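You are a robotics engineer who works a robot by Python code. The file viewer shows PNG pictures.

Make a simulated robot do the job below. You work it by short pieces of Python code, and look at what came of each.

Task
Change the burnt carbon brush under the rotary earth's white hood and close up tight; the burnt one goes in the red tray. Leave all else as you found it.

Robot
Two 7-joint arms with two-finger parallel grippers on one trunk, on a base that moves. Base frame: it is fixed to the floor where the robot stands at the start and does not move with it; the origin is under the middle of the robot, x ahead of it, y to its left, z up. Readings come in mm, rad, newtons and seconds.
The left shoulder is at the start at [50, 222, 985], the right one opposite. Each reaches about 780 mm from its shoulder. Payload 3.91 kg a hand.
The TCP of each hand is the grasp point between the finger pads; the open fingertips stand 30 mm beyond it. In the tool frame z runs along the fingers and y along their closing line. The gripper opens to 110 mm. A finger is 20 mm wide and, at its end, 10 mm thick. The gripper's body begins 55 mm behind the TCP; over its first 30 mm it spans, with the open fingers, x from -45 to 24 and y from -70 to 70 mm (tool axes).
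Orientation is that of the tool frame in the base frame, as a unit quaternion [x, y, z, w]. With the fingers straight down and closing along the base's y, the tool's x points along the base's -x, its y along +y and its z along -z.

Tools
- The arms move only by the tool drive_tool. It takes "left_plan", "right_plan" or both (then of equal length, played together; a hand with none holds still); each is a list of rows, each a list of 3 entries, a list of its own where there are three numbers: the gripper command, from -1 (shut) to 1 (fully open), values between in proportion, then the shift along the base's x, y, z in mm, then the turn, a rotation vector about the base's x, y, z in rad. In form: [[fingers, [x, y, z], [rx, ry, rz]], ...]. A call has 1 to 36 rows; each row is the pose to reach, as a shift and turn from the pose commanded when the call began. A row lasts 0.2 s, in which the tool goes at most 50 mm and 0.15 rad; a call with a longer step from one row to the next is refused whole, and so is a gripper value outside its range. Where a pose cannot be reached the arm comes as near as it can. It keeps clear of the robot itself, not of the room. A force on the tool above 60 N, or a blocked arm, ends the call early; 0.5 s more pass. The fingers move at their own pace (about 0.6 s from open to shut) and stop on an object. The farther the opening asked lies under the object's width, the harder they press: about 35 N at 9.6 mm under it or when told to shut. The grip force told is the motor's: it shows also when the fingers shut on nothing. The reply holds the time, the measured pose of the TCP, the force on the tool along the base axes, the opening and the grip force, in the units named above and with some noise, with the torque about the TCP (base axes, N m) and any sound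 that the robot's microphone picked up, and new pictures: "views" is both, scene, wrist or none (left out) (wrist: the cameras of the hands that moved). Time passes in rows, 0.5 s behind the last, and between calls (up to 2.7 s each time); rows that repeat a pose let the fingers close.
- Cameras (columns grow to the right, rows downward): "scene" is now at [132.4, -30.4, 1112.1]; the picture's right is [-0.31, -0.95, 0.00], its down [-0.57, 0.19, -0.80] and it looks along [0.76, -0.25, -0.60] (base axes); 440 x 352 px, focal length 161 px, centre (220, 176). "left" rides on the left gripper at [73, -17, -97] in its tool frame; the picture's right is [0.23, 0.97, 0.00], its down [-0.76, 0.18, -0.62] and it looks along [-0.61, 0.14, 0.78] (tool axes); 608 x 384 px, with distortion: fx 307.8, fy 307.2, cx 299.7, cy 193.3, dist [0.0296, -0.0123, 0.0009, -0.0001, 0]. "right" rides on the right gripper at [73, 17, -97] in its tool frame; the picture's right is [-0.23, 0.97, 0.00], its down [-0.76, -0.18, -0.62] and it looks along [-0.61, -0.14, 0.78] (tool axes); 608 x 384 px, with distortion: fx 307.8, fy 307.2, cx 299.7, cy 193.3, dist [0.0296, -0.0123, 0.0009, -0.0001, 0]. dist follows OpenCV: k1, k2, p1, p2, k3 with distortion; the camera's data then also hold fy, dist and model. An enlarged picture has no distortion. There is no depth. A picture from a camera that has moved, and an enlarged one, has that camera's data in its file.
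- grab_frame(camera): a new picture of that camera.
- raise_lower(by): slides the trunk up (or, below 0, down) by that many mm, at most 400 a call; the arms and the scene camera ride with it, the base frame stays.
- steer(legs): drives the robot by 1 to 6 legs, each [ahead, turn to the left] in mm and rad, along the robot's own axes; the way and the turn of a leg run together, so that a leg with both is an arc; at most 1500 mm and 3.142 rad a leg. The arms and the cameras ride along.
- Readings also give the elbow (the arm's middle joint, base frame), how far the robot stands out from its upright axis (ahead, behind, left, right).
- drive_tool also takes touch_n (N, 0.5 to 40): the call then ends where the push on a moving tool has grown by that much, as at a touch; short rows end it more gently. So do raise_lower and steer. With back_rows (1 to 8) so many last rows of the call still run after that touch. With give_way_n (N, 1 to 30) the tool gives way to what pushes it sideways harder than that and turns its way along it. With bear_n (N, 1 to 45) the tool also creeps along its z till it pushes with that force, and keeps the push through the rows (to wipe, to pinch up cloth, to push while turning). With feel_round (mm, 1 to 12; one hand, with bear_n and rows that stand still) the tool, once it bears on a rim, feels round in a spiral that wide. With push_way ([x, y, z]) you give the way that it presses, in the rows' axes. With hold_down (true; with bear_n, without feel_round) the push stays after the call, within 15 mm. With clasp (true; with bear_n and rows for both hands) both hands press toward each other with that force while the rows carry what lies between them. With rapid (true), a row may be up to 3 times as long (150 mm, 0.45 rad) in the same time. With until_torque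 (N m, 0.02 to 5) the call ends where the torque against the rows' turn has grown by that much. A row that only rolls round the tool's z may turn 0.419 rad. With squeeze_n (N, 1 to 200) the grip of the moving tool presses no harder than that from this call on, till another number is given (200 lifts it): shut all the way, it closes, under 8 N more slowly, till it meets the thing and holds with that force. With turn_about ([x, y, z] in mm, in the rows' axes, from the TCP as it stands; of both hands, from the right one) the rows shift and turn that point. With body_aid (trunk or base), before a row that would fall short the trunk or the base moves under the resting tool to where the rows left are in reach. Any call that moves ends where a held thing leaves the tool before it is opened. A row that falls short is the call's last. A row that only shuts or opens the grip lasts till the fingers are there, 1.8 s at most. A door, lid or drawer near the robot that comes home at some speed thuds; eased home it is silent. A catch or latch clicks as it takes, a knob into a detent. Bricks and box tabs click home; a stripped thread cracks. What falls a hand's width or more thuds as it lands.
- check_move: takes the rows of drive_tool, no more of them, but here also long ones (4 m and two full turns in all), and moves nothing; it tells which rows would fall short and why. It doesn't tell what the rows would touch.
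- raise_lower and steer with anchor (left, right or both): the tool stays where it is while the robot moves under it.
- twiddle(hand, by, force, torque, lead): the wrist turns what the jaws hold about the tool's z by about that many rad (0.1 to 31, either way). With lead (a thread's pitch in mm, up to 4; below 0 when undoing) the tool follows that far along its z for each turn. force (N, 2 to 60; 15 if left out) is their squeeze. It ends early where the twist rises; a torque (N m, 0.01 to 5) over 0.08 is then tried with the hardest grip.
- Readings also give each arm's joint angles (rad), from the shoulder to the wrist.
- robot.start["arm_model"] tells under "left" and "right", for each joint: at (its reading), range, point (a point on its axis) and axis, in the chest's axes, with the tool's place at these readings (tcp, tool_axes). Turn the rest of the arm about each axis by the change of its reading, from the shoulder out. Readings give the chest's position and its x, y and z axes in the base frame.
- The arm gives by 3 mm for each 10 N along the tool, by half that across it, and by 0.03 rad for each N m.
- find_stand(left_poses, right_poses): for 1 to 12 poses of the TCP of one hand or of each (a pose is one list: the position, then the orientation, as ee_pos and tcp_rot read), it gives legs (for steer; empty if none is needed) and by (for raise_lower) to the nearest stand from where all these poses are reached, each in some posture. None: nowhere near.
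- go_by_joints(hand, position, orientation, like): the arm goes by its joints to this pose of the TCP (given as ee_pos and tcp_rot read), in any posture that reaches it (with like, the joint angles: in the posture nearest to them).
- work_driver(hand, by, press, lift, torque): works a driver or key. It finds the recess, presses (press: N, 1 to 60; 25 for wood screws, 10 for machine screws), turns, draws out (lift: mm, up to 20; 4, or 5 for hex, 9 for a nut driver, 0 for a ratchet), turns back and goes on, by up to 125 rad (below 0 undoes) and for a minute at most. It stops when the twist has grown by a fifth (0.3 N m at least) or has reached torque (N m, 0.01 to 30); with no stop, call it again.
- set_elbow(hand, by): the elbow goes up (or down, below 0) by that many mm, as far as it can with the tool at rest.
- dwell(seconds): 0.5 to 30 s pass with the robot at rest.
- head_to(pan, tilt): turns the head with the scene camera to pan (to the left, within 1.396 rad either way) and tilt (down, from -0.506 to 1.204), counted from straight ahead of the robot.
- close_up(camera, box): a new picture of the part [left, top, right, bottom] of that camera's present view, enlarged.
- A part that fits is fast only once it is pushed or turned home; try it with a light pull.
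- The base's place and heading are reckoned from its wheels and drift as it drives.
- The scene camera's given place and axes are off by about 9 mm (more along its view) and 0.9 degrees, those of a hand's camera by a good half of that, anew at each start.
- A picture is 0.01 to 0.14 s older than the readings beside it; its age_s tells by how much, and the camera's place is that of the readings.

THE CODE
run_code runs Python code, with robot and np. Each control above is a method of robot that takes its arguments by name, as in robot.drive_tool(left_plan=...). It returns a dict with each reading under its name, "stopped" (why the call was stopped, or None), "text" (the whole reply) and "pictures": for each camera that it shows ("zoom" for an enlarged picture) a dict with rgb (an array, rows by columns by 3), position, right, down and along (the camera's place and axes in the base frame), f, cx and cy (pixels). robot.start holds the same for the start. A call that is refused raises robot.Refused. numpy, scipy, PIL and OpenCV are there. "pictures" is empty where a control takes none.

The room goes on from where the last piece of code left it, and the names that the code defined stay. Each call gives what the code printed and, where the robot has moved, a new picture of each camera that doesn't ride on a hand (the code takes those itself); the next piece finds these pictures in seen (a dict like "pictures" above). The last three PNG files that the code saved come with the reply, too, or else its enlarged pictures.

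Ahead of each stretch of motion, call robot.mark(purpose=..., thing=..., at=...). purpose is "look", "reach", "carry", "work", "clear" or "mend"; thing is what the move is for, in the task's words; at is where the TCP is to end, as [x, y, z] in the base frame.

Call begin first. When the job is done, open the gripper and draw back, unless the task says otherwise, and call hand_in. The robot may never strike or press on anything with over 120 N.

Request:
begin()

```text
The code runs in /workdir/runs/start0.
time: 0.0
left_ee_pos: [382.9, 128.4, 1030.1]
left_tcp_rot: [-0.001, 1.0, -0.001, 0.0]
left_force: [0.2, 0.7, 0.0]
left_moment: [0.0, -0.01, -0.01]
left_opening: 109.9
left_grip_force: 0.0
left_joint angles: [1.984, 0.581, -1.302, 1.693, -1.129, 1.995, -1.883]
left_elbow: [284.5, 368.5, 1094.3]
right_ee_pos: [351.1, -201.5, 1063.3]
right_tcp_rot: [0.0, 1.0, 0.0, 0.0]
right_force: [-0.3, -0.2, -0.4]
right_moment: [0.0, 0.02, 0.01]
right_opening: 110.1
right_grip_force: 0.1
right_joint angles: [2.224, 0.806, -1.471, 1.765, -0.97, 2.011, -2.023]
right_elbow: [224.2, -421.7, 1120.2]
trunk travel left (down, up): [-227.0, 255.0]
robot x, y, heading: [-3.3, -1.6, -0.002]
stands out: [428.0, 293.0, 436.0, 488.0]
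chest position: [-0.3, -0.4, 985.1]
chest axes: [[1.0, 0.0, 0.0], [0.0, 1.0, 0.0], [0.0, 0.0, 1.0]]
head pan, tilt: [-0.318, 0.642]
at 0 s; pictures: scene
```

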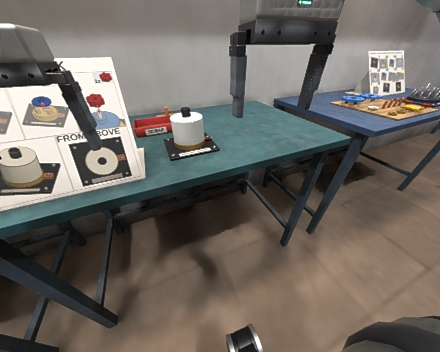

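```python
from PIL import Image
import json
def save(p,name,scale=1):
    im=Image.fromarray(p['rgb'])
    if scale!=1: im=im.resize((int(im.width*scale),int(im.height*scale)),Image.LANCZOS)
    im.save(name)
print({k:(v if k!='pictures' else None) for k,v in robot.start.items()})
r=robot.close_up(camera='scene',box=[120,85,240,181]); z1=r['pictures']['zoom']; save(z1,'a.png'); print(r['text'], z1['rgb'].shape, {k:v for k,v in z1.items() if k!='rgb'})
r=robot.close_up(camera='scene',box=[0,50,180,220]); z2=r['pictures']['zoom']; save(z2,'b.png')
r=robot.grab_frame(camera='left'); save(r['pictures']['left'],'c.png')
```

```text
{'stopped': None, 'text': 'time: 0.0\nleft_ee_pos: [382.9, 128.4, 1030.1]\nleft_tcp_rot: [-0.001, 1.0, -0.001, 0.0]\nleft_force: [0.2, 0.7, 0.0]\nleft_moment: [0.0, -0.01, -0.01]\nleft_opening: 109.9\nleft_grip_force: 0.0\nleft_joint angles: [1.984, 0.581, -1.302, 1.693, -1.129, 1.995, -1.883]\nleft_elbow: [284.5, 368.5, 1094.3]\nright_ee_pos: [351.1, -201.5, 1063.3]\nright_tcp_rot: [0.0, 1.0, 0.0, 0.0]\nright_force: [-0.3, -0.2, -0.4]\nright_moment: [0.0, 0.02, 0.01]\nright_opening: 110.1\nright_grip_force: 0.1\nright_joint angles: [2.224, 0.806, -1.471, 1.765, -0.97, 2.011, -2.023]\nright_elbow: [224.2, -421.7, 1120.2]\ntrunk travel left (down, up): [-227.0, 255.0]\nrobot x, y, heading: [-3.3, -1.6, -0.002]\nstands out: [428.0, 293.0, 436.0, 488.0]\nchest position: [-0.3, -0.4, 985.1]\nchest axes: [[1.0, 0.0, 0.0], [0.0, 1.0, 0.0], [0.0, 0.0, 1.0]]\nhead pan, tilt: [-0.318, 0.642]', 'time': 0.0, 'left_ee_pos': [382.9, 128.4, 1030.1], 'left_tcp_rot': [-0.001, 1.0, -0.001, 0.0], 'left_force': [0.2, 0.7, 0.0], 'left_moment': [0.0, -0.01, -0.01], 'left_opening': 109.9, 'left_grip_force': 0.0, 'left_joint angles': [1.984, 0.581, -1.302, 1.693, -1.129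, 1.995, -1.883], 'left_elbow': [284.5, 368.5, 1094.3], 'right_ee_pos': [351.1, -201.5, 1063.3], 'right_tcp_rot': [0.0, 1.0, 0.0, 0.0], 'right_force': [-0.3, -0.2, -0.4], 'right_moment': [0.0, 0.02, 0.01], 'right_opening': 110.1, 'right_grip_force': 0.1, 'right_joint angles': [2.224, 0.806, -1.471, 1.765, -0.97, 2.011, -2.023], 'right_elbow': [224.2, -421.7, 1120.2], 'trunk travel left (down, up)': [-227.0, 255.0], 'robot x, y, heading': [-3.3, -1.6, -0.002], 'stands out': [428.0, 293.0, 436.0, 488.0], 'chest position': [-0.3, -0.4, 985.1], 'chest axes': [[1.0, 0.0, 0.0], [0.0, 1.0, 0.0], [0.0, 0.0, 1.0]], 'head pan, tilt': [-0.318, 0.642], 'pictures': None, 'arm_model': {'left': {'at': [1.98531, 0.5805, -1.30254, 1.69279, -1.12958, 1.99421, -1.88391], 'range': [[-1.15192, 2.96706], [-0.40143, 2.56563], [-2.56563, 2.56563], [0.03491, 2.51327], [-2.86234, 2.86234], [-2.00713, 2.00713], [-3.00197, 3.00197]], 'point': [[50.0, 157.8, 0.0], [50.0, 222.2, 0.0], [118.3, 271.2, 30.1], [285.3, 369.3, 109.3], [327.4, 298.3, 155.0], [382.5, 128.6, 235.5], [382.5, 128.5, 180.5]], 'axis': [[0.0, -1.0, 0.0], [-0.4027, 0.0, 0.9153], [-0.7654, -0.5484, -0.3367], [0.5213, -0.2216, -0.8241], [-0.2814, 0.867, -0.4112], [0.9511, 0.3089, 0.0005], [-0.0006, 0.0002, 1.0]], 'slides': [False, False, False, False, False, False, False], 'tcp': [382.6, 128.5, 45.5], 'tool_axes': [[-1.0, -0.001, -0.0006], [-0.001, 1.0, -0.0002], [0.0006, -0.0002, -1.0]]}, 'right': {'at': [2.22407, 0.80652, -1.47184, 1.76418, -0.96988, 2.00992, -2.02249], 'range': [[-1.15192, 2.96706], [-0.40143, 2.56563], [-2.56563, 2.56563], [0.03491, 2.51327], [-2.86234, 2.86234], [-2.00713, 2.00713], [-3.00197, 3.00197]], 'point': [[50.0, -157.8, 0.0], [50.0, -222.2, 0.0], [99.1, -286.7, 37.6], [223.7, -423.3, 135.5], [272.9, -359.8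, 184.9], [350.3, -200.3, 268.0], [350.3, -200.3, 213.0]], 'axis': [[0.0, -1.0, 0.0], [0.6078, 0.0, -0.7941], [0.5495, -0.7219, 0.4206], [-0.6615, -0.0684, 0.7468], [0.3953, 0.8145, 0.4247], [-0.8997, 0.4366, 0.0001], [-0.0003, -0.0005, -1.0]], 'slides': [False, False, False, False, False, False, False], 'tcp': [350.3, -200.3, 78.0], 'tool_axes': [[-1.0, 0.0, 0.0003], [0.0, 1.0, -0.0005], [-0.0003, -0.0005, -1.0]]}}}
3.67 times; it has an f, cx and cy of its own (352, 440, 3) {'position': array([ 132.4,  -30.4, 1112.1]), 'right': array([-0.3125, -0.9499,  0.    ]), 'down': array([-0.5689,  0.1872, -0.8008]), 'along': array([ 0.7607, -0.2502, -0.5989]), 'f': 590.6, 'cx': 366.7, 'cy': 333.7, 'age_s': 0.038}
at 0 s; pictures: a.png, b.png, c.png
```

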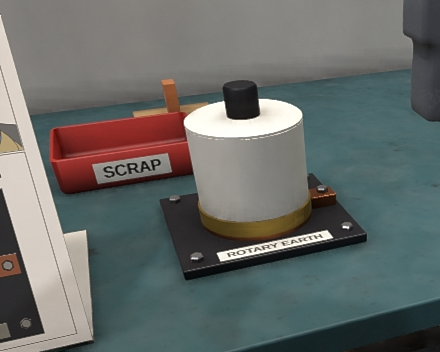

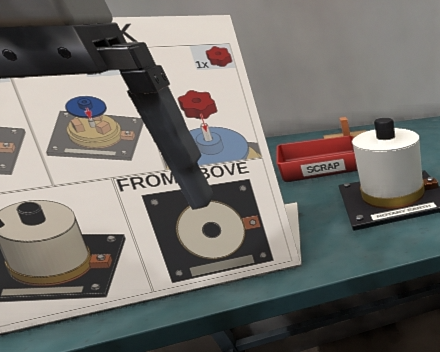

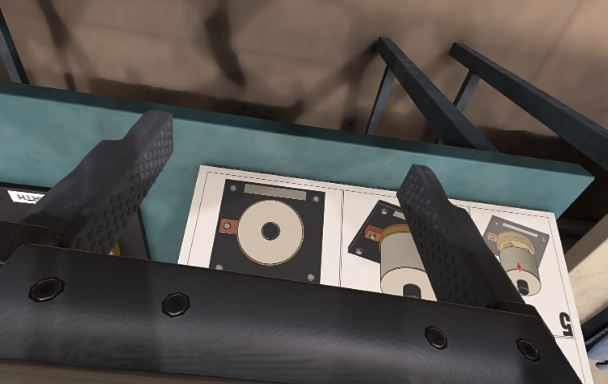

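```python
scene0=robot.start['pictures']['scene']
r=robot.grab_frame(camera='right'); R0=r['pictures']['right']; save(R0,'c.png')
robot.mark(purpose='look',thing='instruction board',at=[382.9,128.4,1030.1])
r=robot.head_to(pan=0.45,tilt=0.5); s1=r['pictures']['scene']; save(s1,'a.png',2); print(r['text'])
```

```text
time: 1.5
left_ee_pos: [382.9, 128.4, 1030.1]
left_tcp_rot: [-0.001, 1.0, -0.001, 0.0]
left_force: [-0.1, 0.1, 0.5]
left_moment: [0.0, 0.03, 0.0]
left_opening: 109.9
left_grip_force: 0.0
left_joint angles: [1.984, 0.581, -1.302, 1.693, -1.129, 1.995, -1.883]
left_elbow: [284.5, 368.5, 1094.3]
right_ee_pos: [351.1, -201.5, 1063.3]
right_tcp_rot: [0.0, 1.0, 0.0, 0.0]
right_force: [-0.4, -0.3, -0.4]
right_moment: [-0.01, 0.0, -0.01]
right_opening: 110.1
right_grip_force: 0.1
right_joint angles: [2.224, 0.806, -1.471, 1.765, -0.97, 2.011, -2.023]
right_elbow: [224.2, -421.7, 1120.2]
trunk travel left (down, up): [-227.0, 255.0]
robot x, y, heading: [-3.3, -1.6, -0.002]
stands out: [428.0, 293.0, 436.0, 488.0]
chest position: [-0.3, -0.4, 985.1]
chest axes: [[1.0, 0.0, 0.0], [0.0, 1.0, 0.0], [0.0, 0.0, 1.0]]
head pan, tilt: [0.45, 0.501]
at 2 s; pictures: scene, c.png, a.png
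```

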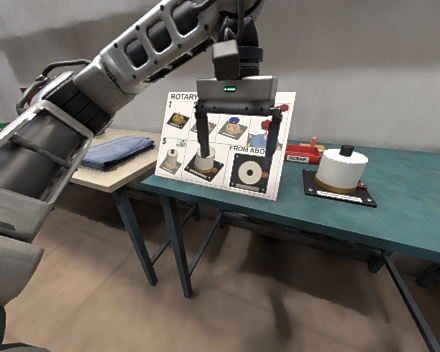

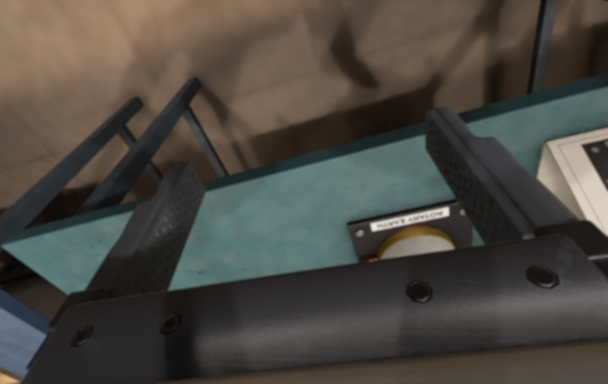

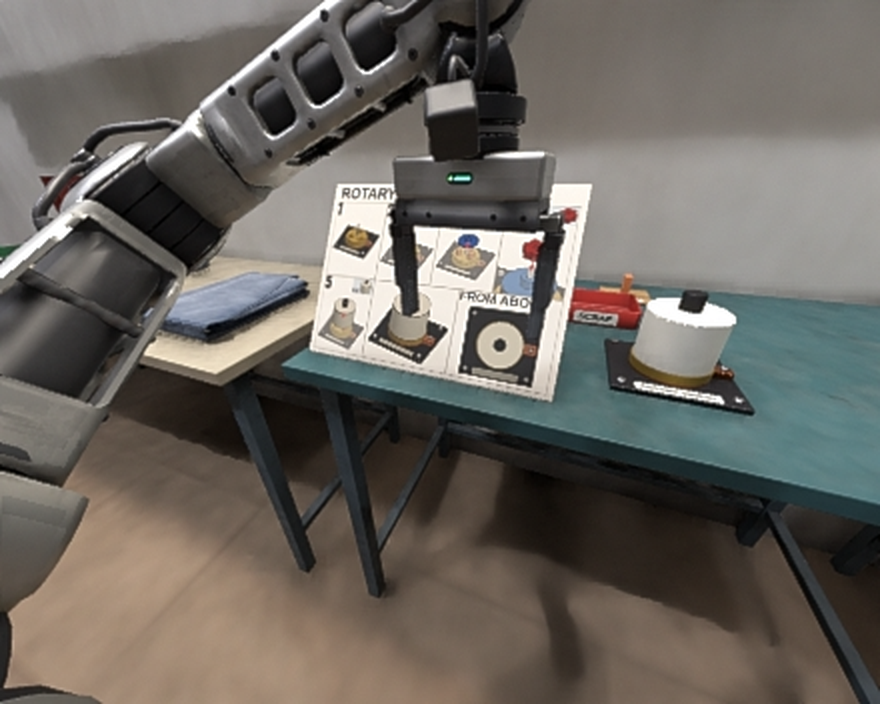

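```python
def zoom(cam,box,name=None,scale=2):
    r=robot.close_up(camera=cam,box=box); z=r['pictures']['zoom']
    if name: save(z,name,scale)
    return z
zoom('scene',[150,85,226,145],'a.png')
zoom('scene',[212,92,298,160],'b.png')
zoom('scene',[150,130,226,190],'c.png')
```

```text
at 2 s; pictures: a.png, b.png, c.png
```

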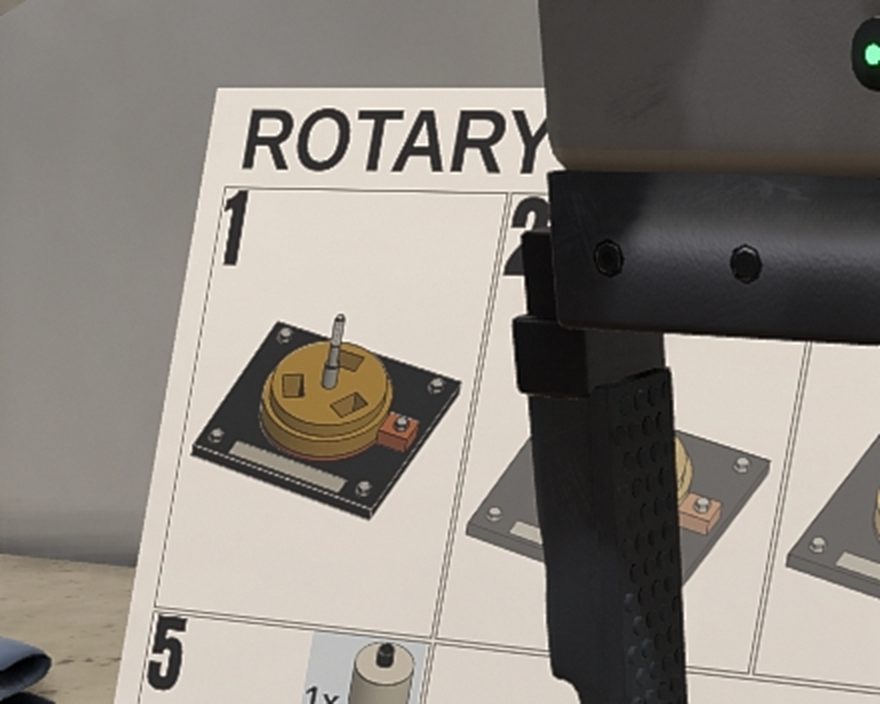

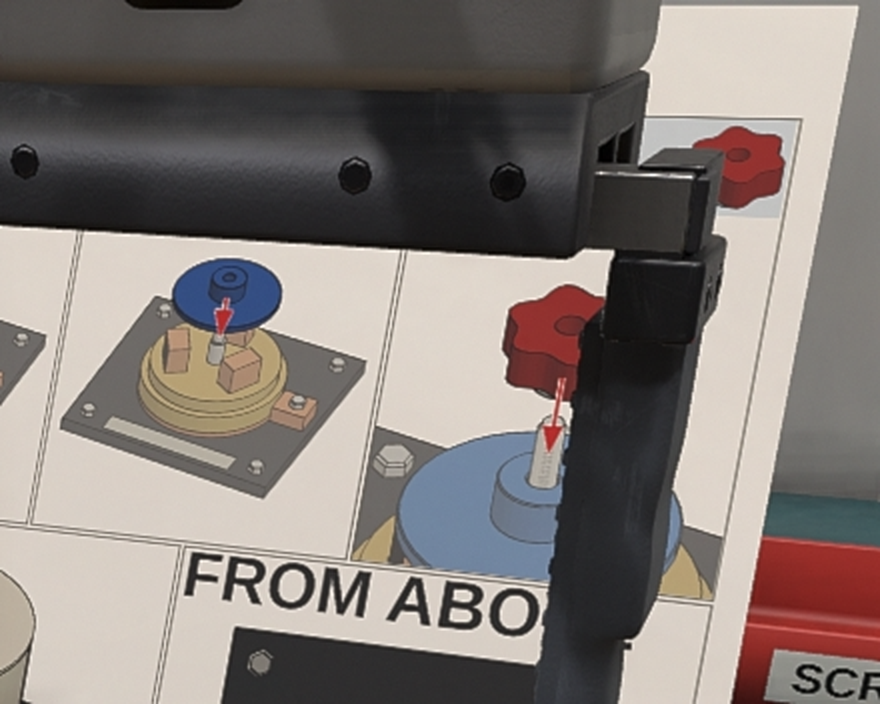

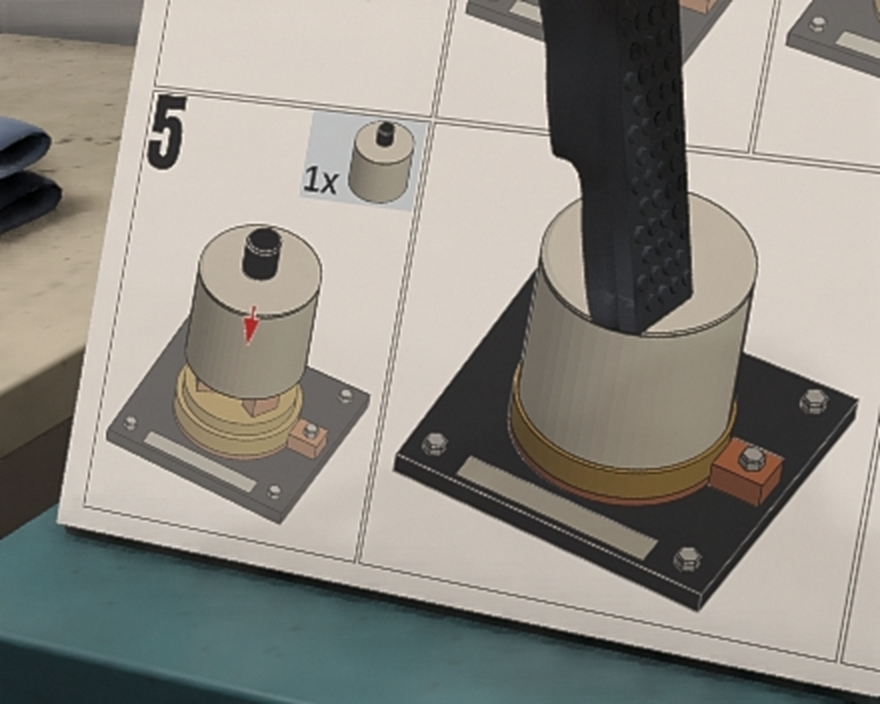

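```python
zs=zoom('scene',[296,130,384,210],'a.png')
zr=zoom('right',[335,180,495,280],'b.png')
zt=zoom('scene',[275,122,345,178],'c.png')
for z in (zs,zr,zt): print(z['rgb'].shape,{k:v for k,v in z.items() if k!='rgb'})
```

```text
(352, 440, 3) {'position': array([ 132. ,   44.5, 1126.2]), 'right': array([ 0.4351, -0.9004,  0.    ]), 'down': array([-0.4319, -0.2087, -0.8775]), 'along': array([ 0.7901,  0.3818, -0.4796]), 'f': 708.7, 'cx': -308.0, 'cy': 202.4, 'age_s': 0.052}
(384, 608, 3) {'position': array([ 276.3, -182.9, 1161.3]), 'right': array([2.274e-01, 9.737e-01, 2.000e-04]), 'down': array([ 0.7615, -0.178 ,  0.6232]), 'along': array([ 0.6069, -0.1417, -0.782 ]), 'f': 1182.4, 'cx': -135.2, 'cy': 51.2, 'age_s': 0.025}
(352, 440, 3) {'position': array([ 132. ,   44.5, 1126.2]), 'right': array([ 0.4351, -0.9004,  0.    ]), 'down': array([-0.4319, -0.2087, -0.8775]), 'along': array([ 0.7901,  0.3818, -0.4796]), 'f': 1012.4, 'cx': -345.7, 'cy': 339.4, 'age_s': 0.052}
at 2 s; pictures: a.png, b.png, c.png
```

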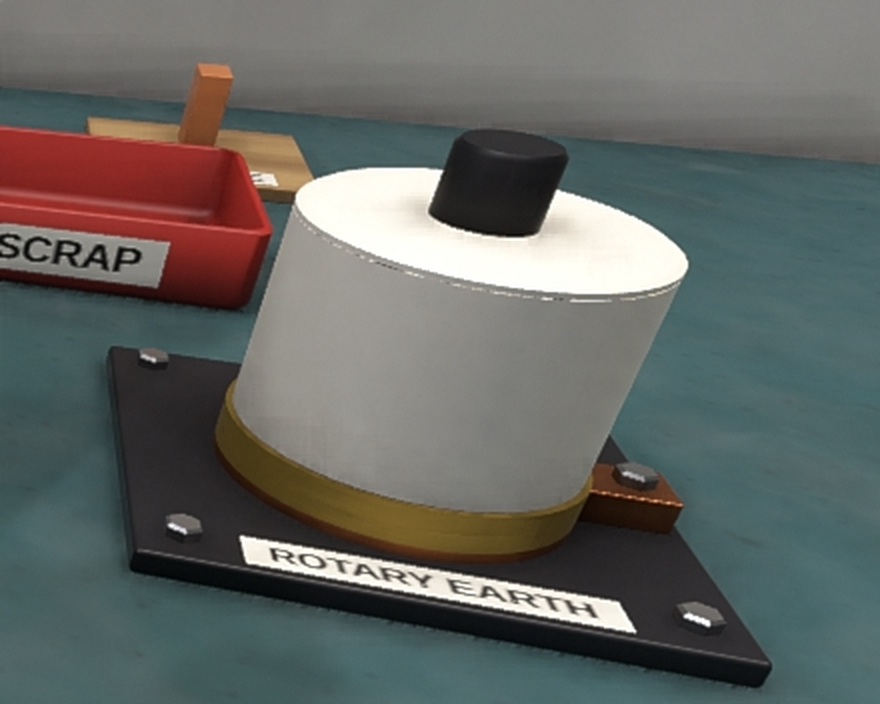

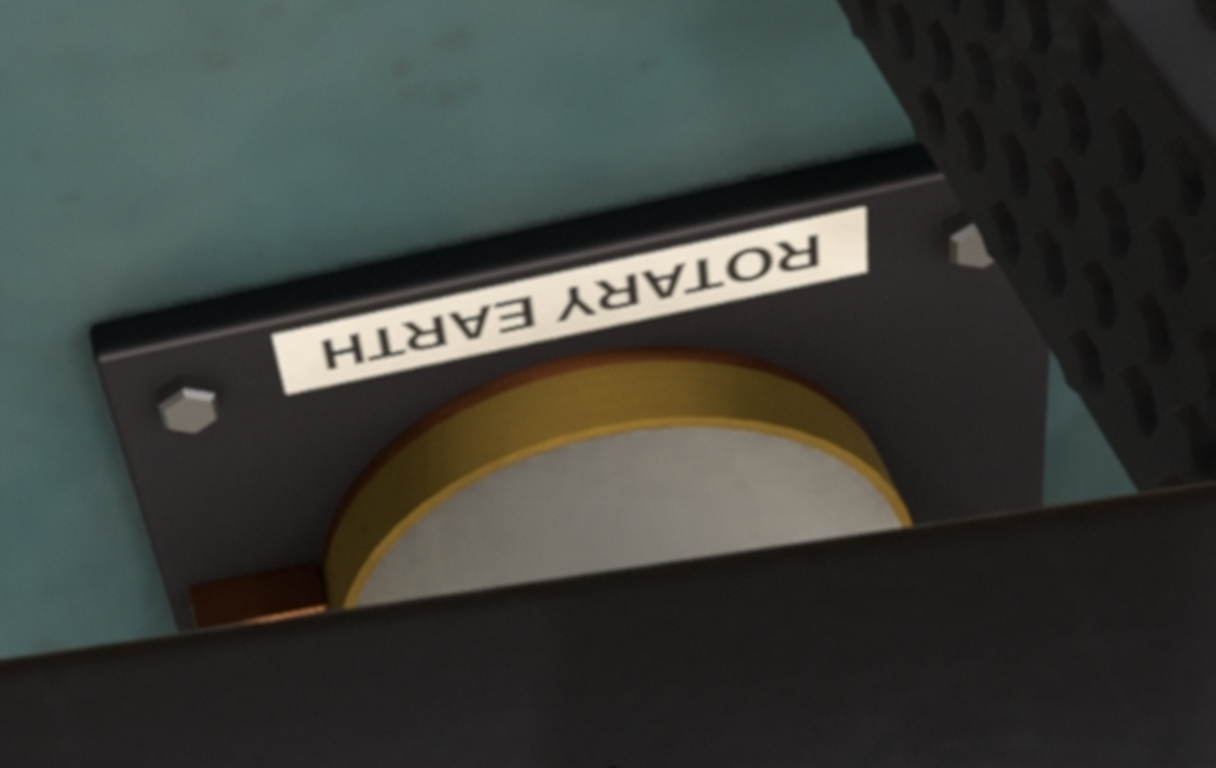

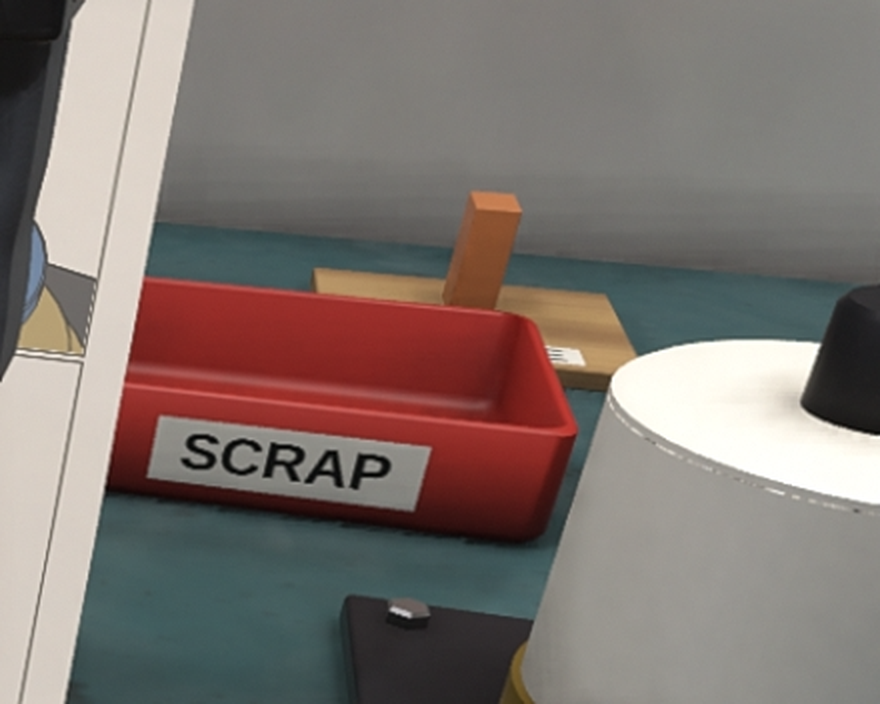

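```python
np.set_printoptions(precision=1,suppress=True)
def ray(p,u,v,s=2):
    u=(u+0.5)/s-0.5 if s!=1 else u; v=(v+0.5)/s-0.5 if s!=1 else v
    d=np.array(p['along'])+np.array(p['right'])*(u-p['cx'])/p['f']+np.array(p['down'])*(v-p['cy'])/p.get('fy',p['f'])
    return np.array(p['position'],float),d/np.linalg.norm(d)
def tri(*rays):
    A=np.zeros((3,3));b=np.zeros(3)
    for o,d in rays:
        M=np.eye(3)-np.outer(d,d);A+=M;b+=M@o
    x=np.linalg.solve(A,b)
    return x,[round(float(np.linalg.norm(np.cross(x-o,d))),1) for o,d in rays]
def onz(p,u,v,z,s=2):
    o,d=ray(p,u,v,s); return o+d*(z-o[2])/d[2]
def proj(p,X,s=2):
    X=np.atleast_2d(X)-np.array(p['position']); w=X@np.array(p['along'])
    u=p['cx']+p['f']*(X@np.array(p['right']))/w; v=p['cy']+p.get('fy',p['f'])*(X@np.array(p['down']))/w
    return np.c_[(u+0.5)*s-0.5,(v+0.5)*s-0.5]
print('bolt FR',tri(ray(zs,701,613),ray(zr,188,412),ray(z1,346,225,1)))
print('lab FR',tri(ray(zs,636,632),ray(zr,272,335),ray(z1,334,239,1)))
print('lab FL',tri(ray(zs,244,561),ray(zr,866,206),ray(z1,220,262,1)))
print('bolt FL',tri(ray(zs,184,523),ray(zr,974,247),ray(z1,196,256,1)))
print('bolt BL',tri(ray(zs,153,355),ray(z1,175,198,1)))
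print('knob top',tri(ray(zs,512,146),ray(z1,240,86,1)))
print('brush top',tri(ray(zt,496,201),ray(z1,168,82,1)))
```

```text
bolt FR (array([ 607.4, -167. ,  864.2]), [8.3, 10.4, 2.8])
lab FR (array([ 595.2, -150.7,  859.4]), [8.8, 9.5, 2.2])
lab FL (array([589.8, -47.4, 857. ]), [8.8, 9.3, 2.5])
bolt FL (array([601.8, -29.2, 859.5]), [8.5, 9.5, 2.5])
bolt BL (array([815.3, -20.3, 829.3]), [2.4, 2.4])
knob top (array([ 726. , -100.2,  968. ]), [2.2, 2.2])
brush top (array([1138.1,  -40.1,  882.8]), [4.4, 4.4])
at 2 s; pictures: none, as the robot has not moved
```

```python
ZT=850
s0=scene0
for nm,(u,v) in dict(edgeL=(0,228),edgeM=(200,177),edgeR=(351,138),backR=(257,101),backM=(150,112),board_fr=(146,178),board_br=(144,149)).items(): print(nm,onz(s0,u,v,ZT,1))
for nm,(u,v) in dict(cornerL=(284,365),edge=(878,500),board_fl=(310,352),board_fr=(552,401),back=(800,297)).items(): print(nm,onz(s1,u,v,ZT,2))
print('wheel',onz(s0,243,335,40,1),'leg',onz(s0,284,245,0,1),onz(s0,115,325,0,1),onz(s0,245,200,0,1),onz(s1,376,595,0,2),onz(s1,308,568,0,2))
print('plate',[onz(zs,u,v,858) for u,v in [(131,553),(771,664),(110,348)]])
print('plate',[onz(z1,u,v,858,1) for u,v in [(184,273),(367,235),(160,199)]])
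print('tray',[onz(z1,u,v,ZT,1) for u,v in [(63,193),(190,174)]],onz(zt,535,541,ZT))
print('block',onz(zt,608,390,ZT),[onz(zt,u,v,ZT+10) for u,v in [(315,268),(607,292)]])
Q=[0,1,0,0]
print(robot.find_stand(right_poses=[[670,-100,900]+Q,[670,-100,1050]+Q,[900,0,920]+Q,[1080,-40,900]+Q,[1080,-40,960]+Q]))
```

```text
edgeL [439.3 308.1 850. ]
edgeM [477.9 -87.3 850. ]
edgeR [ 542.  -712.3  850. ]
backR [1238.1 -674.4  850. ]
backM [1180.3   51.9  850. ]
board_fr [518.6  50.7 850. ]
board_br [698.4  63.5 850. ]
cornerL [434.2 480.6 850. ]
edge [ 502.8 -248.9  850. ]
board_fl [486.9 475.8 850. ]
board_fr [527.4  62.  850. ]
back [1267.2 -449.   850. ]
wheel [ 251.7 -185.6   40. ] leg [ 596.3 -676.7    0. ] [496.2 419.6   0. ] [1104.  -602.9    0. ] [505.3 444.6   0. ] [472.3 691.3   0. ]
plate [array([589.6,  -9.1, 858. ]), array([ 608.6, -180.6,  858. ]), array([754.2,   1.8, 858. ])]
plate [array([582.9, -18.4, 858. ]), array([ 599.9, -184.5,  858. ]), array([742.7,  -6.3, 858. ])]
tray [array([811.2,  94. , 850. ]), array([823.4, -41.8, 850. ])] [844.8 -53.6 850. ]
block [1013.8  -84.9  850. ] [array([1098.4,   24.1,  860. ]), array([1115.3,  -88.2,  860. ])]
{'stopped': None, 'text': 'legs: None\nby: None', 'legs': None, 'by': None, 'pictures': {}}
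at 2 s; pictures: scene
```

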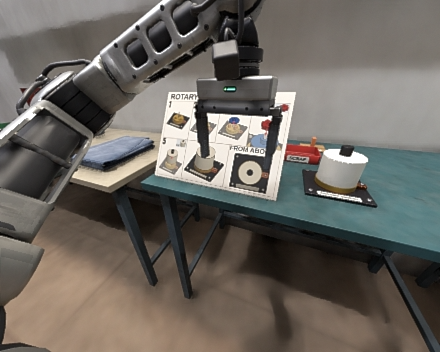

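```python
from scipy.spatial.transform import Rotation as Rot
R_down=Rot.from_quat([0,1,0,0])
def ori(yaw=0,tilt=0,roll=0):
    # tilt>0: fingers point forward (along yaw)
    return Rot.from_rotvec([0,0,yaw])*Rot.from_rotvec([0,-tilt,0])*Rot.from_rotvec([roll,0,0])*R_down
def q(*a,**k): return ori(*a,**k).as_quat().tolist()
print(ori(0,0.5).apply([0,0,100]))
for P in ([670,-100,900],[800,-100,900],[850,-50,900],[900,0,920],[950,0,920],[1000,-40,900],[1060,-40,900]):
    for t in (0,0.4,0.8,1.1):
        r=robot.find_stand(right_poses=[P+q(0,t)]); print(P,t,r['legs'],r['by'])
```

```text
[ 47.9   0.  -87.8]
[670, -100, 900] 0 [[225.0, 0.0]] 0.0
[670, -100, 900] 0.4 [[150.0, 0.0]] 0.0
[670, -100, 900] 0.8 [[75.0, 0.0]] 0.0
[670, -100, 900] 1.1 [] 0.0
[800, -100, 900] 0 [[0.0, 0.244], [309.2, 0.0], [0.0, -0.244]] 0.0
[800, -100, 900] 0.4 [[0.0, 0.321], [237.2, 0.0], [0.0, -0.321]] 0.0
[800, -100, 900] 0.8 [[0.0, 0.464], [167.7, 0.0], [0.0, -0.464]] 0.0
[800, -100, 900] 1.1 [[150.0, 0.0]] 0.0
[850, -50, 900] 0 [[0.0, 0.244], [309.2, 0.0], [0.0, 0.017]] 0.0
[850, -50, 900] 0.4 [[300.0, 0.0]] 0.0
[850, -50, 900] 0.8 [[0.0, 0.321], [237.2, 0.0], [0.0, -0.321]] 0.0
[850, -50, 900] 1.1 [[225.0, 0.0]] 0.0
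[900, 0, 920] 0 [[225.0, 0.0], [0.0, 1.047]] 100.0
[900, 0, 920] 0.4 [[0.0, 0.244], [309.2, 0.0], [0.0, 0.017]] 0.0
[900, 0, 920] 0.8 [[0.0, 0.244], [309.2, 0.0], [0.0, -0.244]] 0.0
[900, 0, 920] 1.1 [[0.0, 0.588], [270.4, 0.0], [0.0, -0.588]] 0.0
[950, 0, 920] 0 [[0.0, -0.644], [375.0, 0.0], [0.0, 2.215]] 100.0
[950, 0, 920] 0.4 [[0.0, 0.464], [335.4, 0.0], [0.0, -0.202]] 100.0
[950, 0, 920] 0.8 [[0.0, 0.464], [335.4, 0.0], [0.0, -0.464]] 0.0
[950, 0, 920] 1.1 [[0.0, 0.244], [309.2, 0.0], [0.0, -0.244]] 0.0
[1000, -40, 900] 0 [[0.0, -0.644], [375.0, 0.0], [0.0, 2.215]] 100.0
[1000, -40, 900] 0.4 [[225.0, 0.0], [0.0, 1.047]] 100.0
[1000, -40, 900] 0.8 [[0.0, 0.244], [309.2, 0.0], [0.0, 0.017]] 0.0
[1000, -40, 900] 1.1 [[300.0, 0.0], [0.0, 0.262]] 0.0
[1060, -40, 900] 0 [[0.0, -0.644], [375.0, 0.0], [0.0, 2.215]] 100.0
[1060, -40, 900] 0.4 [[0.0, -0.644], [375.0, 0.0], [0.0, 2.215]] 100.0
[1060, -40, 900] 0.8 [[225.0, 0.0], [0.0, 1.047]] 0.0
[1060, -40, 900] 1.1 [[0.0, 0.464], [335.4, 0.0], [0.0, -0.202]] 0.0
at 2 s; pictures: scene
```

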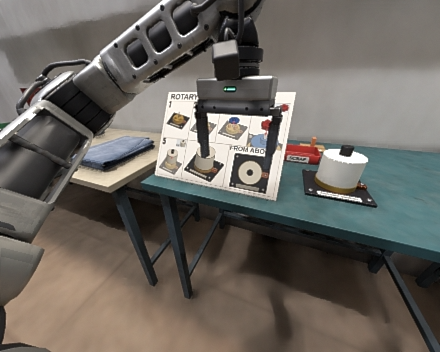

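```python
from scipy.optimize import least_squares
AM=robot.start['arm_model']
def fk(h,qj,full=False):
    m=AM[h]; R=np.eye(3); t=np.zeros(3); pts=[]
    for i in range(7):
        p=np.array(m['point'][i]); a=np.array(m['axis'][i]); a=a/np.linalg.norm(a)
        pts.append(R@p+t)
        Ri=Rot.from_rotvec(a*(qj[i]-m['at'][i])).as_matrix()
        t=t+R@(p-Ri@p); R=R@Ri
    P=R@np.array(m['tcp'])+t; T=R@np.array(m['tool_axes']).T
    return (P,T,pts) if full else (P,T)
def ik(h,P,Rt,q0=None,n=6,marg=0.03):
    m=AM[h]; lo=np.array(m['range'])[:,0]+marg; hi=np.array(m['range'])[:,1]-marg
    rng=np.random.default_rng(0); best=None
    for k in range(n):
        s=np.clip(np.array(q0 if q0 is not None else m['at']),lo+1e-3,hi-1e-3) if k==0 else rng.uniform(lo,hi)
        def f(x):
            p,T=fk(h,x); return np.r_[p-P,200*Rot.from_matrix(T@Rt.as_matrix().T).as_rotvec(),0.05*(x-s)]
        r=least_squares(f,s,bounds=(lo,hi),max_nfev=60); e=np.linalg.norm(r.fun[:6])
        if best is None or e<best[0]: best=(e,r.x,k)
        if e<0.5: break
    return best
for x in (300,400,500,560,600,620,640):
    for z in (-150,-250):
        e,qq,k=ik('right',np.array([x,-300,z]),ori(-0.4)); print(x,z,round(e,1),k,np.round(qq,2).tolist())
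o,d=ray(s0,112,57,1); print('board top',[o+d*(y-o[1])/d[1] for y in (55,65)])
print(tri(ray(z2,231,15,1),ray(s1,592,184)))
cur=np.array(robot.start['right_ee_pos'])
for x in (500,550,580,600,620,640):
    r=robot.check_move(right_plan=[[1,(np.array([x,-260,800])-cur).tolist(),[0,0,-0.3]]]); print(x,r['text'])
```

```text
300 -150 0.0 0 [1.91, 1.43, -1.76, 2.34, -1.44, 1.64, -1.83]
300 -250 0.0 0 [1.66, 1.42, -1.92, 2.33, -1.74, 1.38, -1.82]
400 -150 0.0 0 [1.77, 1.17, -1.68, 1.95, -1.47, 1.62, -1.96]
400 -250 0.0 0 [1.6, 1.16, -1.81, 1.94, -1.64, 1.37, -1.95]
500 -150 0.0 0 [1.76, 0.89, -1.72, 1.49, -1.46, 1.58, -2.16]
500 -250 0.0 0 [1.55, 0.89, -1.74, 1.47, -1.57, 1.39, -2.15]
560 -150 0.0 0 [1.72, 0.7, -1.7, 1.12, -1.45, 1.59, -2.33]
560 -250 0.0 0 [1.54, 0.69, -1.74, 1.11, -1.51, 1.39, -2.33]
600 -150 0.0 0 [1.68, 0.52, -1.68, 0.78, -1.46, 1.6, -2.49]
600 -250 0.0 0 [1.51, 0.51, -1.69, 0.76, -1.5, 1.42, -2.49]
620 -150 0.0 0 [1.67, 0.39, -1.7, 0.51, -1.44, 1.61, -2.62]
620 -250 0.0 0 [1.5, 0.37, -1.72, 0.48, -1.44, 1.43, -2.63]
640 -150 6.8 0 [1.64, 0.2, -1.56, 0.14, -1.59, 1.62, -2.8]
640 -250 8.1 0 [1.47, 0.2, -1.57, 0.14, -1.57, 1.44, -2.8]
board top [array([ 610.6,   55. , 1109.6]), array([ 666.6,   65. , 1109.3])]
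(array([ 735.7,   78.3, 1112.2]), [3.8, 3.8])
500 every row is in reach
550 every row is in reach
580 every row is in reach
600 every row is in reach
620 every row is in reach
640 right hand would fall short: row 1 (row 1: the arm is stretched; short by 5.0 mm and 0.0 rad; no clear posture reaches the last pose from here; it does with the base 100.0 mm ahead and 0.0 to the left; it does with the tool turned by [-0.07, -0.244, 0.0] rad about the base axes; with body_aid the robot looks for a place from which the rows are in reach)
at 2 s; pictures: scene
```

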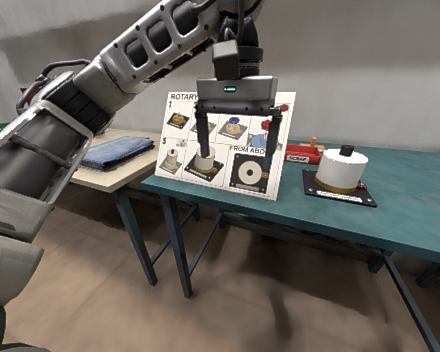

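```python
robot.mark(purpose='reach',thing='white hood',at=[351,-201,1233])
r=robot.raise_lower(by=170); print(r['text'])
zs2=zoom('scene',[282,170,370,250],'a.png')
zt2=zoom('scene',[268,150,338,206],'b.png')
print(zs2['position'])
```

```text
time: 4.1
left_ee_pos: [382.6, 128.7, 1200.4]
left_tcp_rot: [-0.001, 1.0, -0.001, 0.0]
left_force: [0.7, 0.5, -0.6]
left_moment: [0.01, 0.0, 0.03]
left_opening: 109.9
left_grip_force: 0.1
left_joint angles: [1.984, 0.581, -1.302, 1.693, -1.131, 1.995, -1.883]
left_elbow: [283.8, 369.8, 1262.7]
right_ee_pos: [349.8, -200.1, 1231.5]
right_tcp_rot: [0.0, 1.0, 0.0, 0.0]
right_force: [0.1, -0.6, 0.4]
right_moment: [0.0, -0.01, 0.0]
right_opening: 110.1
right_grip_force: 0.0
right_joint angles: [2.222, 0.806, -1.47, 1.765, -0.97, 2.011, -2.021]
right_elbow: [222.1, -427.0, 1290.8]
trunk travel left (down, up): [-397.0, 85.0]
robot x, y, heading: [-3.3, -1.6, -0.002]
stands out: [428.0, 293.0, 437.0, 488.0]
chest position: [0.1, -0.6, 1154.4]
chest axes: [[1.0, 0.0, 0.0], [0.0, 1.0, 0.0], [0.0, 0.0, 1.0]]
head pan, tilt: [0.45, 0.501]
[ 132.    44.5 1296. ]
at 4 s; pictures: scene, a.png, b.png
```

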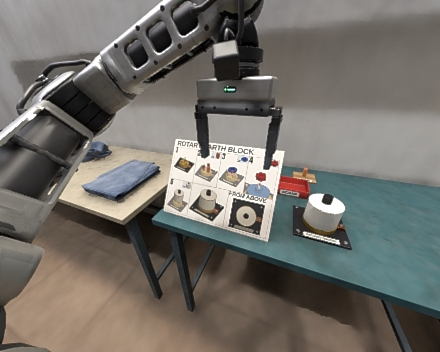

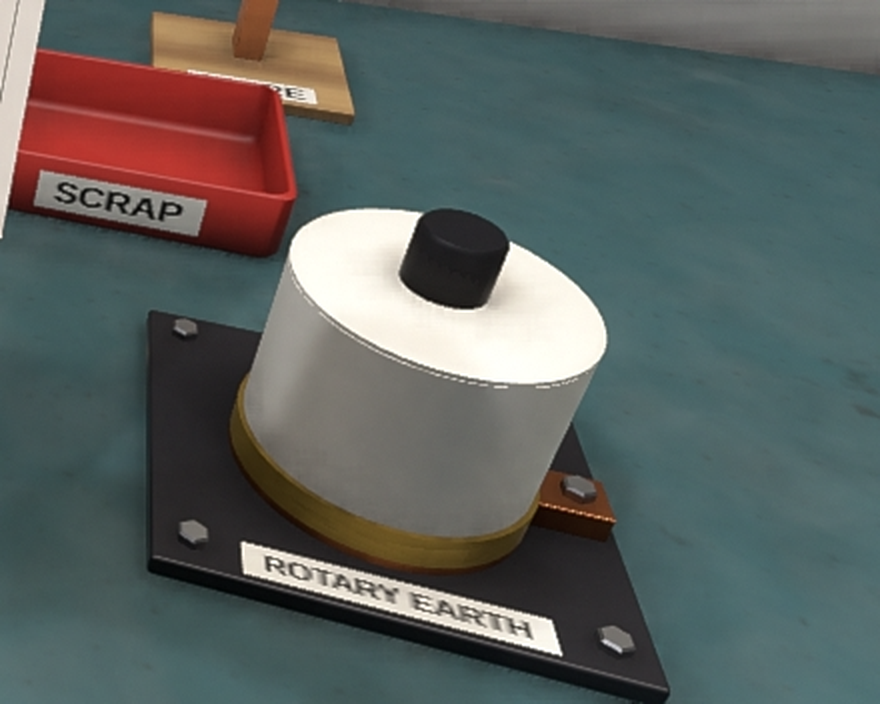

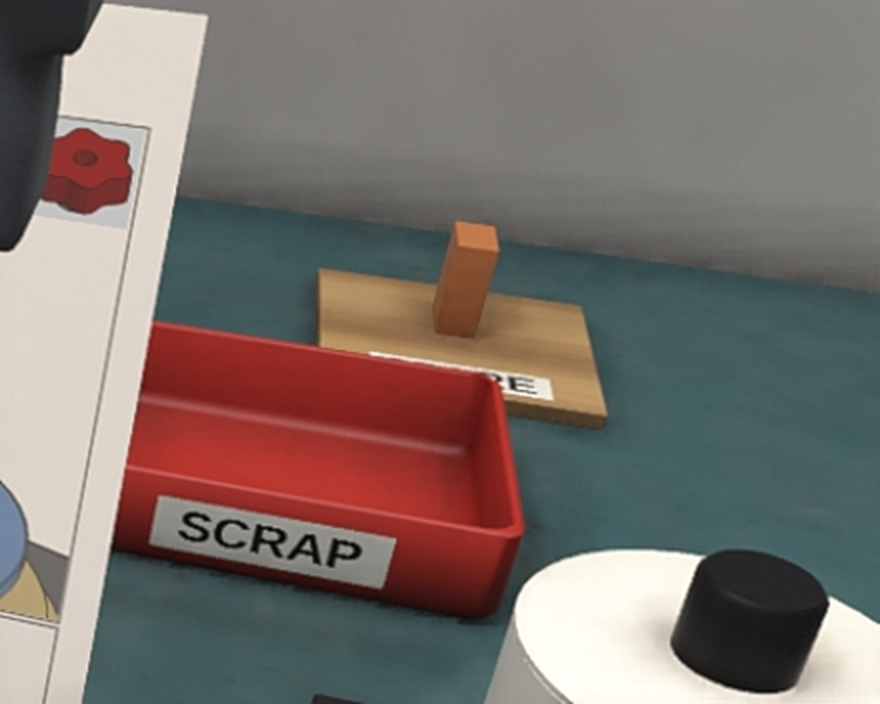

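```python
for nm,a,b in [('boltFR',(701,613),(617,637)),('boltFL',(184,523),(193,530)),('boltBL',(153,355),(185,325)),('lug',(637,473),(579,485)),('knobtop',(512,146),(463,234)),('labFR',(636,632),(562,656)),('labFL',(244,561),(243,574)),('plFL',(131,553),(148,560)),('plBL',(110,348),(150,311)),('plFR',(771,664),(669,691))]:
    print(nm,tri(ray(zs,*a),ray(zs2,*b)))
for nm,a,b in [('br BL',(472,192),(455,223)),('br BR',(515,194),(495,226)),('br FR',(521,211),(498,251)),('br FL',(475,208),(457,246)),('pad BL',(315,268),(319,269)),('pad BR',(607,292),(582,306)),('tray FR',(575,432),(522,532)),('tray BR',(528,316),(494,376))]:
    print(nm,tri(ray(zt,*a),ray(zt2,*b)))
print('board top',tri(ray(s1,592,184),ray(zt2,207,15)))
zoom('scene',[165,132,290,215],'a.png')
zoom('scene',[188,146,248,194],'b.png')
```

```text
boltFR (array([ 624.2, -166.7,  861.5]), [0.0, 0.0])
boltFL (array([612.6, -24.7, 860.6]), [0.3, 0.3])
boltBL (array([744.5, -14.2, 862.4]), [0.5, 0.5])
lug (array([ 689.4, -160.1,  874.3]), [0.1, 0.1])
knobtop (array([675.1, -88.2, 983.6]), [0.3, 0.3])
labFR (array([ 609.3, -148.6,  858.4]), [0.2, 0.2])
labFL (array([599.6, -43.1, 858.5]), [0.7, 0.7])
plFL (array([594.6, -10.3, 855. ]), [0.6, 0.6])
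plBL (array([755.5,   1.1, 857.4]), [0.6, 0.6])
plFR (array([ 609.5, -181. ,  857.5]), [0.0, 0.0])
br BL (array([1058.4,  -24.7,  908.8]), [0.2, 0.2])
br BR (array([1063. ,  -40.3,  908.7]), [0.5, 0.5])
br FR (array([1036.4,  -41.6,  908.7]), [0.5, 0.5])
br FL (array([1034.9,  -25.7,  908.3]), [0.5, 0.5])
pad BL (array([1082.2,   23.9,  864.5]), [0.5, 0.5])
pad BR (array([1087.9,  -85.1,  867.4]), [0.6, 0.6])
tray FR (array([836.2, -54.4, 890.9]), [0.6, 0.6])
tray BR (array([948.4, -44.5, 893.3]), [0.2, 0.2])
board top (array([ 667.3,   73.3, 1117.1]), [0.8, 0.8])
at 4 s; pictures: a.png, b.png
```

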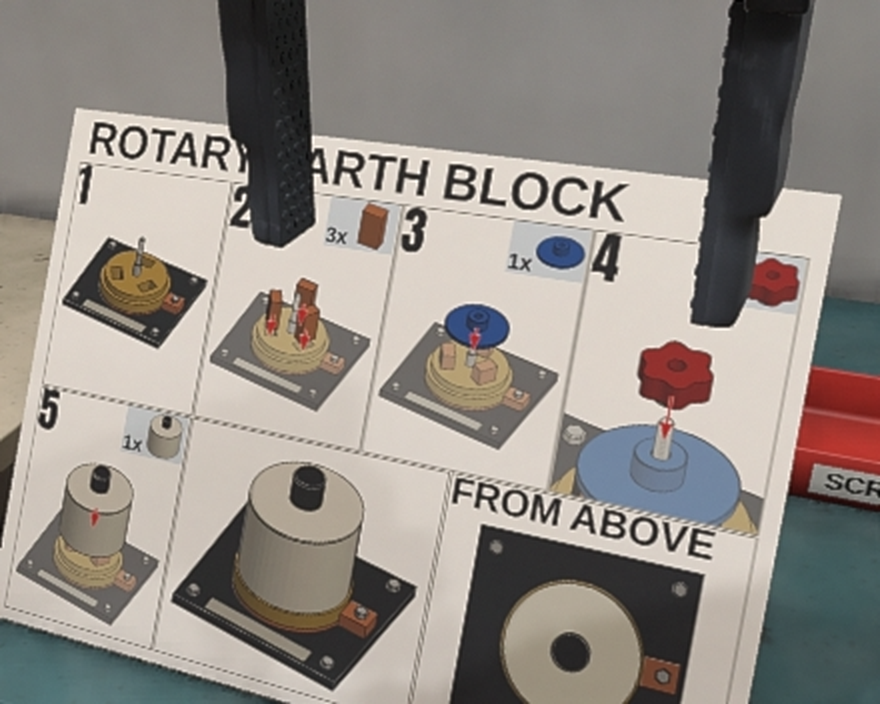

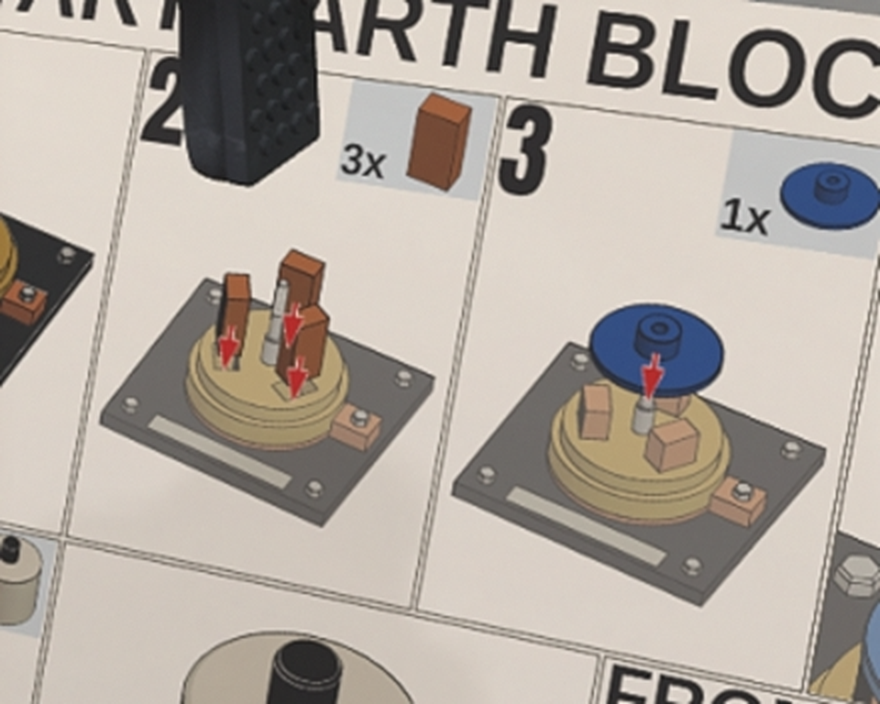

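```python
for P in ([1048,-33,915],[1020,-33,915],[1000,-33,915],[1080,-33,915],[1100,-33,915],[1048,100,915],[1048,-150,915],[1048,-300,915]):
    for yaw in (0.09+1.571,0.09-1.571):
        r=robot.find_stand(right_poses=[P+q(yaw,0),[680,-90,990]+q(0.6)]); print(P,round(yaw,2),r['legs'],r['by'])
```

```text
[1048, -33, 915] 1.66 [[0.0, -0.197], [382.4, 0.0], [0.0, 1.244]] -200.0
[1048, -33, 915] -1.48 [[0.0, -0.197], [382.4, 0.0], [0.0, 1.244]] -200.0
[1020, -33, 915] 1.66 [[0.0, -0.197], [382.4, 0.0], [0.0, 1.244]] -200.0
[1020, -33, 915] -1.48 [[0.0, -0.197], [382.4, 0.0], [0.0, 1.244]] -200.0
[1000, -33, 915] 1.66 [[0.0, 0.197], [382.4, 0.0], [0.0, 0.326]] -200.0
[1000, -33, 915] -1.48 [[0.0, 0.197], [382.4, 0.0], [0.0, 0.326]] -200.0
[1080, -33, 915] 1.66 [[0.0, -0.197], [382.4, 0.0], [0.0, 1.244]] -200.0
[1080, -33, 915] -1.48 [[0.0, -0.197], [382.4, 0.0], [0.0, 1.244]] -200.0
[1100, -33, 915] 1.66 [[0.0, -0.197], [382.4, 0.0], [0.0, 1.244]] -200.0
[1100, -33, 915] -1.48 [[0.0, -0.197], [382.4, 0.0], [0.0, 1.244]] -200.0
[1048, 100, 915] 1.66 [[0.0, -0.197], [382.4, 0.0], [0.0, 1.244]] -200.0
[1048, 100, 915] -1.48 [[0.0, -0.197], [382.4, 0.0], [0.0, 1.244]] -200.0
[1048, -150, 915] 1.66 [[0.0, -0.197], [382.4, 0.0], [0.0, 1.244]] -200.0
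[1048, -150, 915] -1.48 [[0.0, -0.197], [382.4, 0.0], [0.0, 1.244]] -200.0
[1048, -300, 915] 1.66 [[0.0, -0.541], [437.3, 0.0], [0.0, 1.588]] -200.0
[1048, -300, 915] -1.48 [[0.0, -0.541], [437.3, 0.0], [0.0, 1.588]] -200.0
at 4 s; pictures: scene
```

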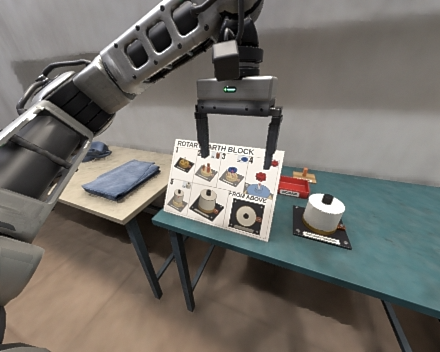

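```python
def chk(h,stand,poses):
    x,y,hd=stand; Rz=Rot.from_rotvec([0,0,-hd]); st=robot.grab_frame(camera='scene')
    cur=np.array(last[h+'_ee_pos']); Rc=Rot.from_quat(last[h+'_tcp_rot']); rows=[]
    for P,yaw in poses:
        Pl=Rz.apply(np.array(P)-[x,y,0]); Rl=ori(yaw-hd)
        e,qq,k=ik(h,Pl-[0,0,1154],Rl); print(P,yaw,Pl,round(e,1),k,np.round(qq,2).tolist())
        rows.append([1,(Pl-cur).tolist(),(Rl*Rc.inv()).as_rotvec().tolist()])
    print(robot.check_move(**{h+'_plan':rows})['text'])
last=r0=None
last=dict(left_ee_pos=[382.6,128.7,1200.4],left_tcp_rot=[-0.001,1.0,-0.001,0.0],right_ee_pos=[349.8,-200.1,1231.5],right_tcp_rot=[0,1,0,0])
st=(360,-240,1.0)
chk('right',st,[([680,-90,1090],1.0),([680,-90,990],1.0),([850,-330,1090],1.0),([850,-330,970],1.0),([680,-90,920],1.0),([660,-110,920],1.6),([660,-110,920],0.2),([840,-190,885],1.0),([890,20,900],1.3),([1048,-33,920],1.66),([1048,-33,1020],1.66)])
chk('left',st,[([680,-90,1050],0.3),([680,-90,950],0.3),([680,-90,950],-1),([680,-90,950],1.3)])
r=robot.grab_frame(camera='right'); save(r['pictures']['right'],'a.png')
r=robot.grab_frame(camera='left'); save(r['pictures']['left'],'b.png')
```

```text
[680, -90, 1090] 1.0 [ 299.1 -188.2 1090. ] 0.0 0 [2.04, 0.99, -1.58, 2.28, -1.12, 1.69, -1.82]
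[680, -90, 990] 1.0 [ 299.1 -188.2  990. ] 0.0 0 [1.81, 1.02, -1.71, 2.39, -1.44, 1.52, -1.78]
[850, -330, 1090] 1.0 [ 189.  -460.9 1090. ] 0.0 0 [1.59, 2.05, -1.09, 2.19, -1.27, 1.98, -2.94]
[850, -330, 970] 1.0 [ 189.  -460.9  970. ] 0.0 2 [2.65, 0.22, 2.07, 2.3, -2.44, -0.52, -1.68]
[680, -90, 920] 1.0 [ 299.1 -188.2  920. ] 0.0 0 [1.56, 1.01, -1.75, 2.38, -1.71, 1.44, -1.77]
[660, -110, 920] 1.6 [ 271.5 -182.2  920. ] 0.0 0 [1.55, 1.01, -1.76, 2.48, -1.74, 1.45, -2.27]
[660, -110, 920] 0.2 [ 271.5 -182.2  920. ] 0.0 0 [1.59, 1.01, -1.8, 2.48, -1.73, 1.43, -0.87]
[840, -190, 885] 1.0 [ 301.4 -376.9  885. ] 0.0 0 [1.7, 1.6, -2.0, 2.18, -1.75, 1.33, -2.53]
[890, 20, 900] 1.3 [ 505.1 -305.5  900. ] 0.0 0 [1.54, 0.88, -1.74, 1.44, -1.56, 1.38, -2.88]
[1048, -33, 920] 1.66 [ 545.9 -467.1  920. ] 0.0 1 [1.77, 0.77, -2.31, 0.8, -1.03, 1.27, 2.37]
[1048, -33, 1020] 1.66 [ 545.9 -467.1 1020. ] 0.0 1 [2.04, 0.71, -2.54, 0.79, -0.86, 1.41, 2.33]
right hand would fall short: row 10, 11 (row 10: joint 7 at its end (1 is at the shoulder); short by 143.0 mm and 0.297 rad; another posture of the arm reaches the last pose; with body_aid the robot looks for a place from which the rows are in reach)
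[680, -90, 1050] 0.3 [ 299.1 -188.2 1050. ] 0.0 0 [1.85, -0.36, -1.52, 1.32, -1.31, 1.59, -2.16]
[680, -90, 950] 0.3 [ 299.1 -188.2  950. ] 0.0 0 [1.56, -0.36, -1.61, 1.36, -1.57, 1.53, -2.12]
[680, -90, 950] -1 [ 299.1 -188.2  950. ] 0.0 1 [1.63, -0.36, -1.67, 1.36, -1.49, 1.47, 2.86]
[680, -90, 950] 1.3 [ 299.1 -188.2  950. ] 0.0 0 [1.57, -0.36, -1.62, 1.36, -1.56, 1.52, -1.12]
left hand would fall short: row 1, 2, 3, 4 (row 1: the arm would meet the other arm; short by 110.0 mm and 0.209 rad; another posture of the arm reaches the last pose; with body_aid the robot looks for a place from which the rows are in reach)
at 4 s; pictures: scene, a.png, b.png
```

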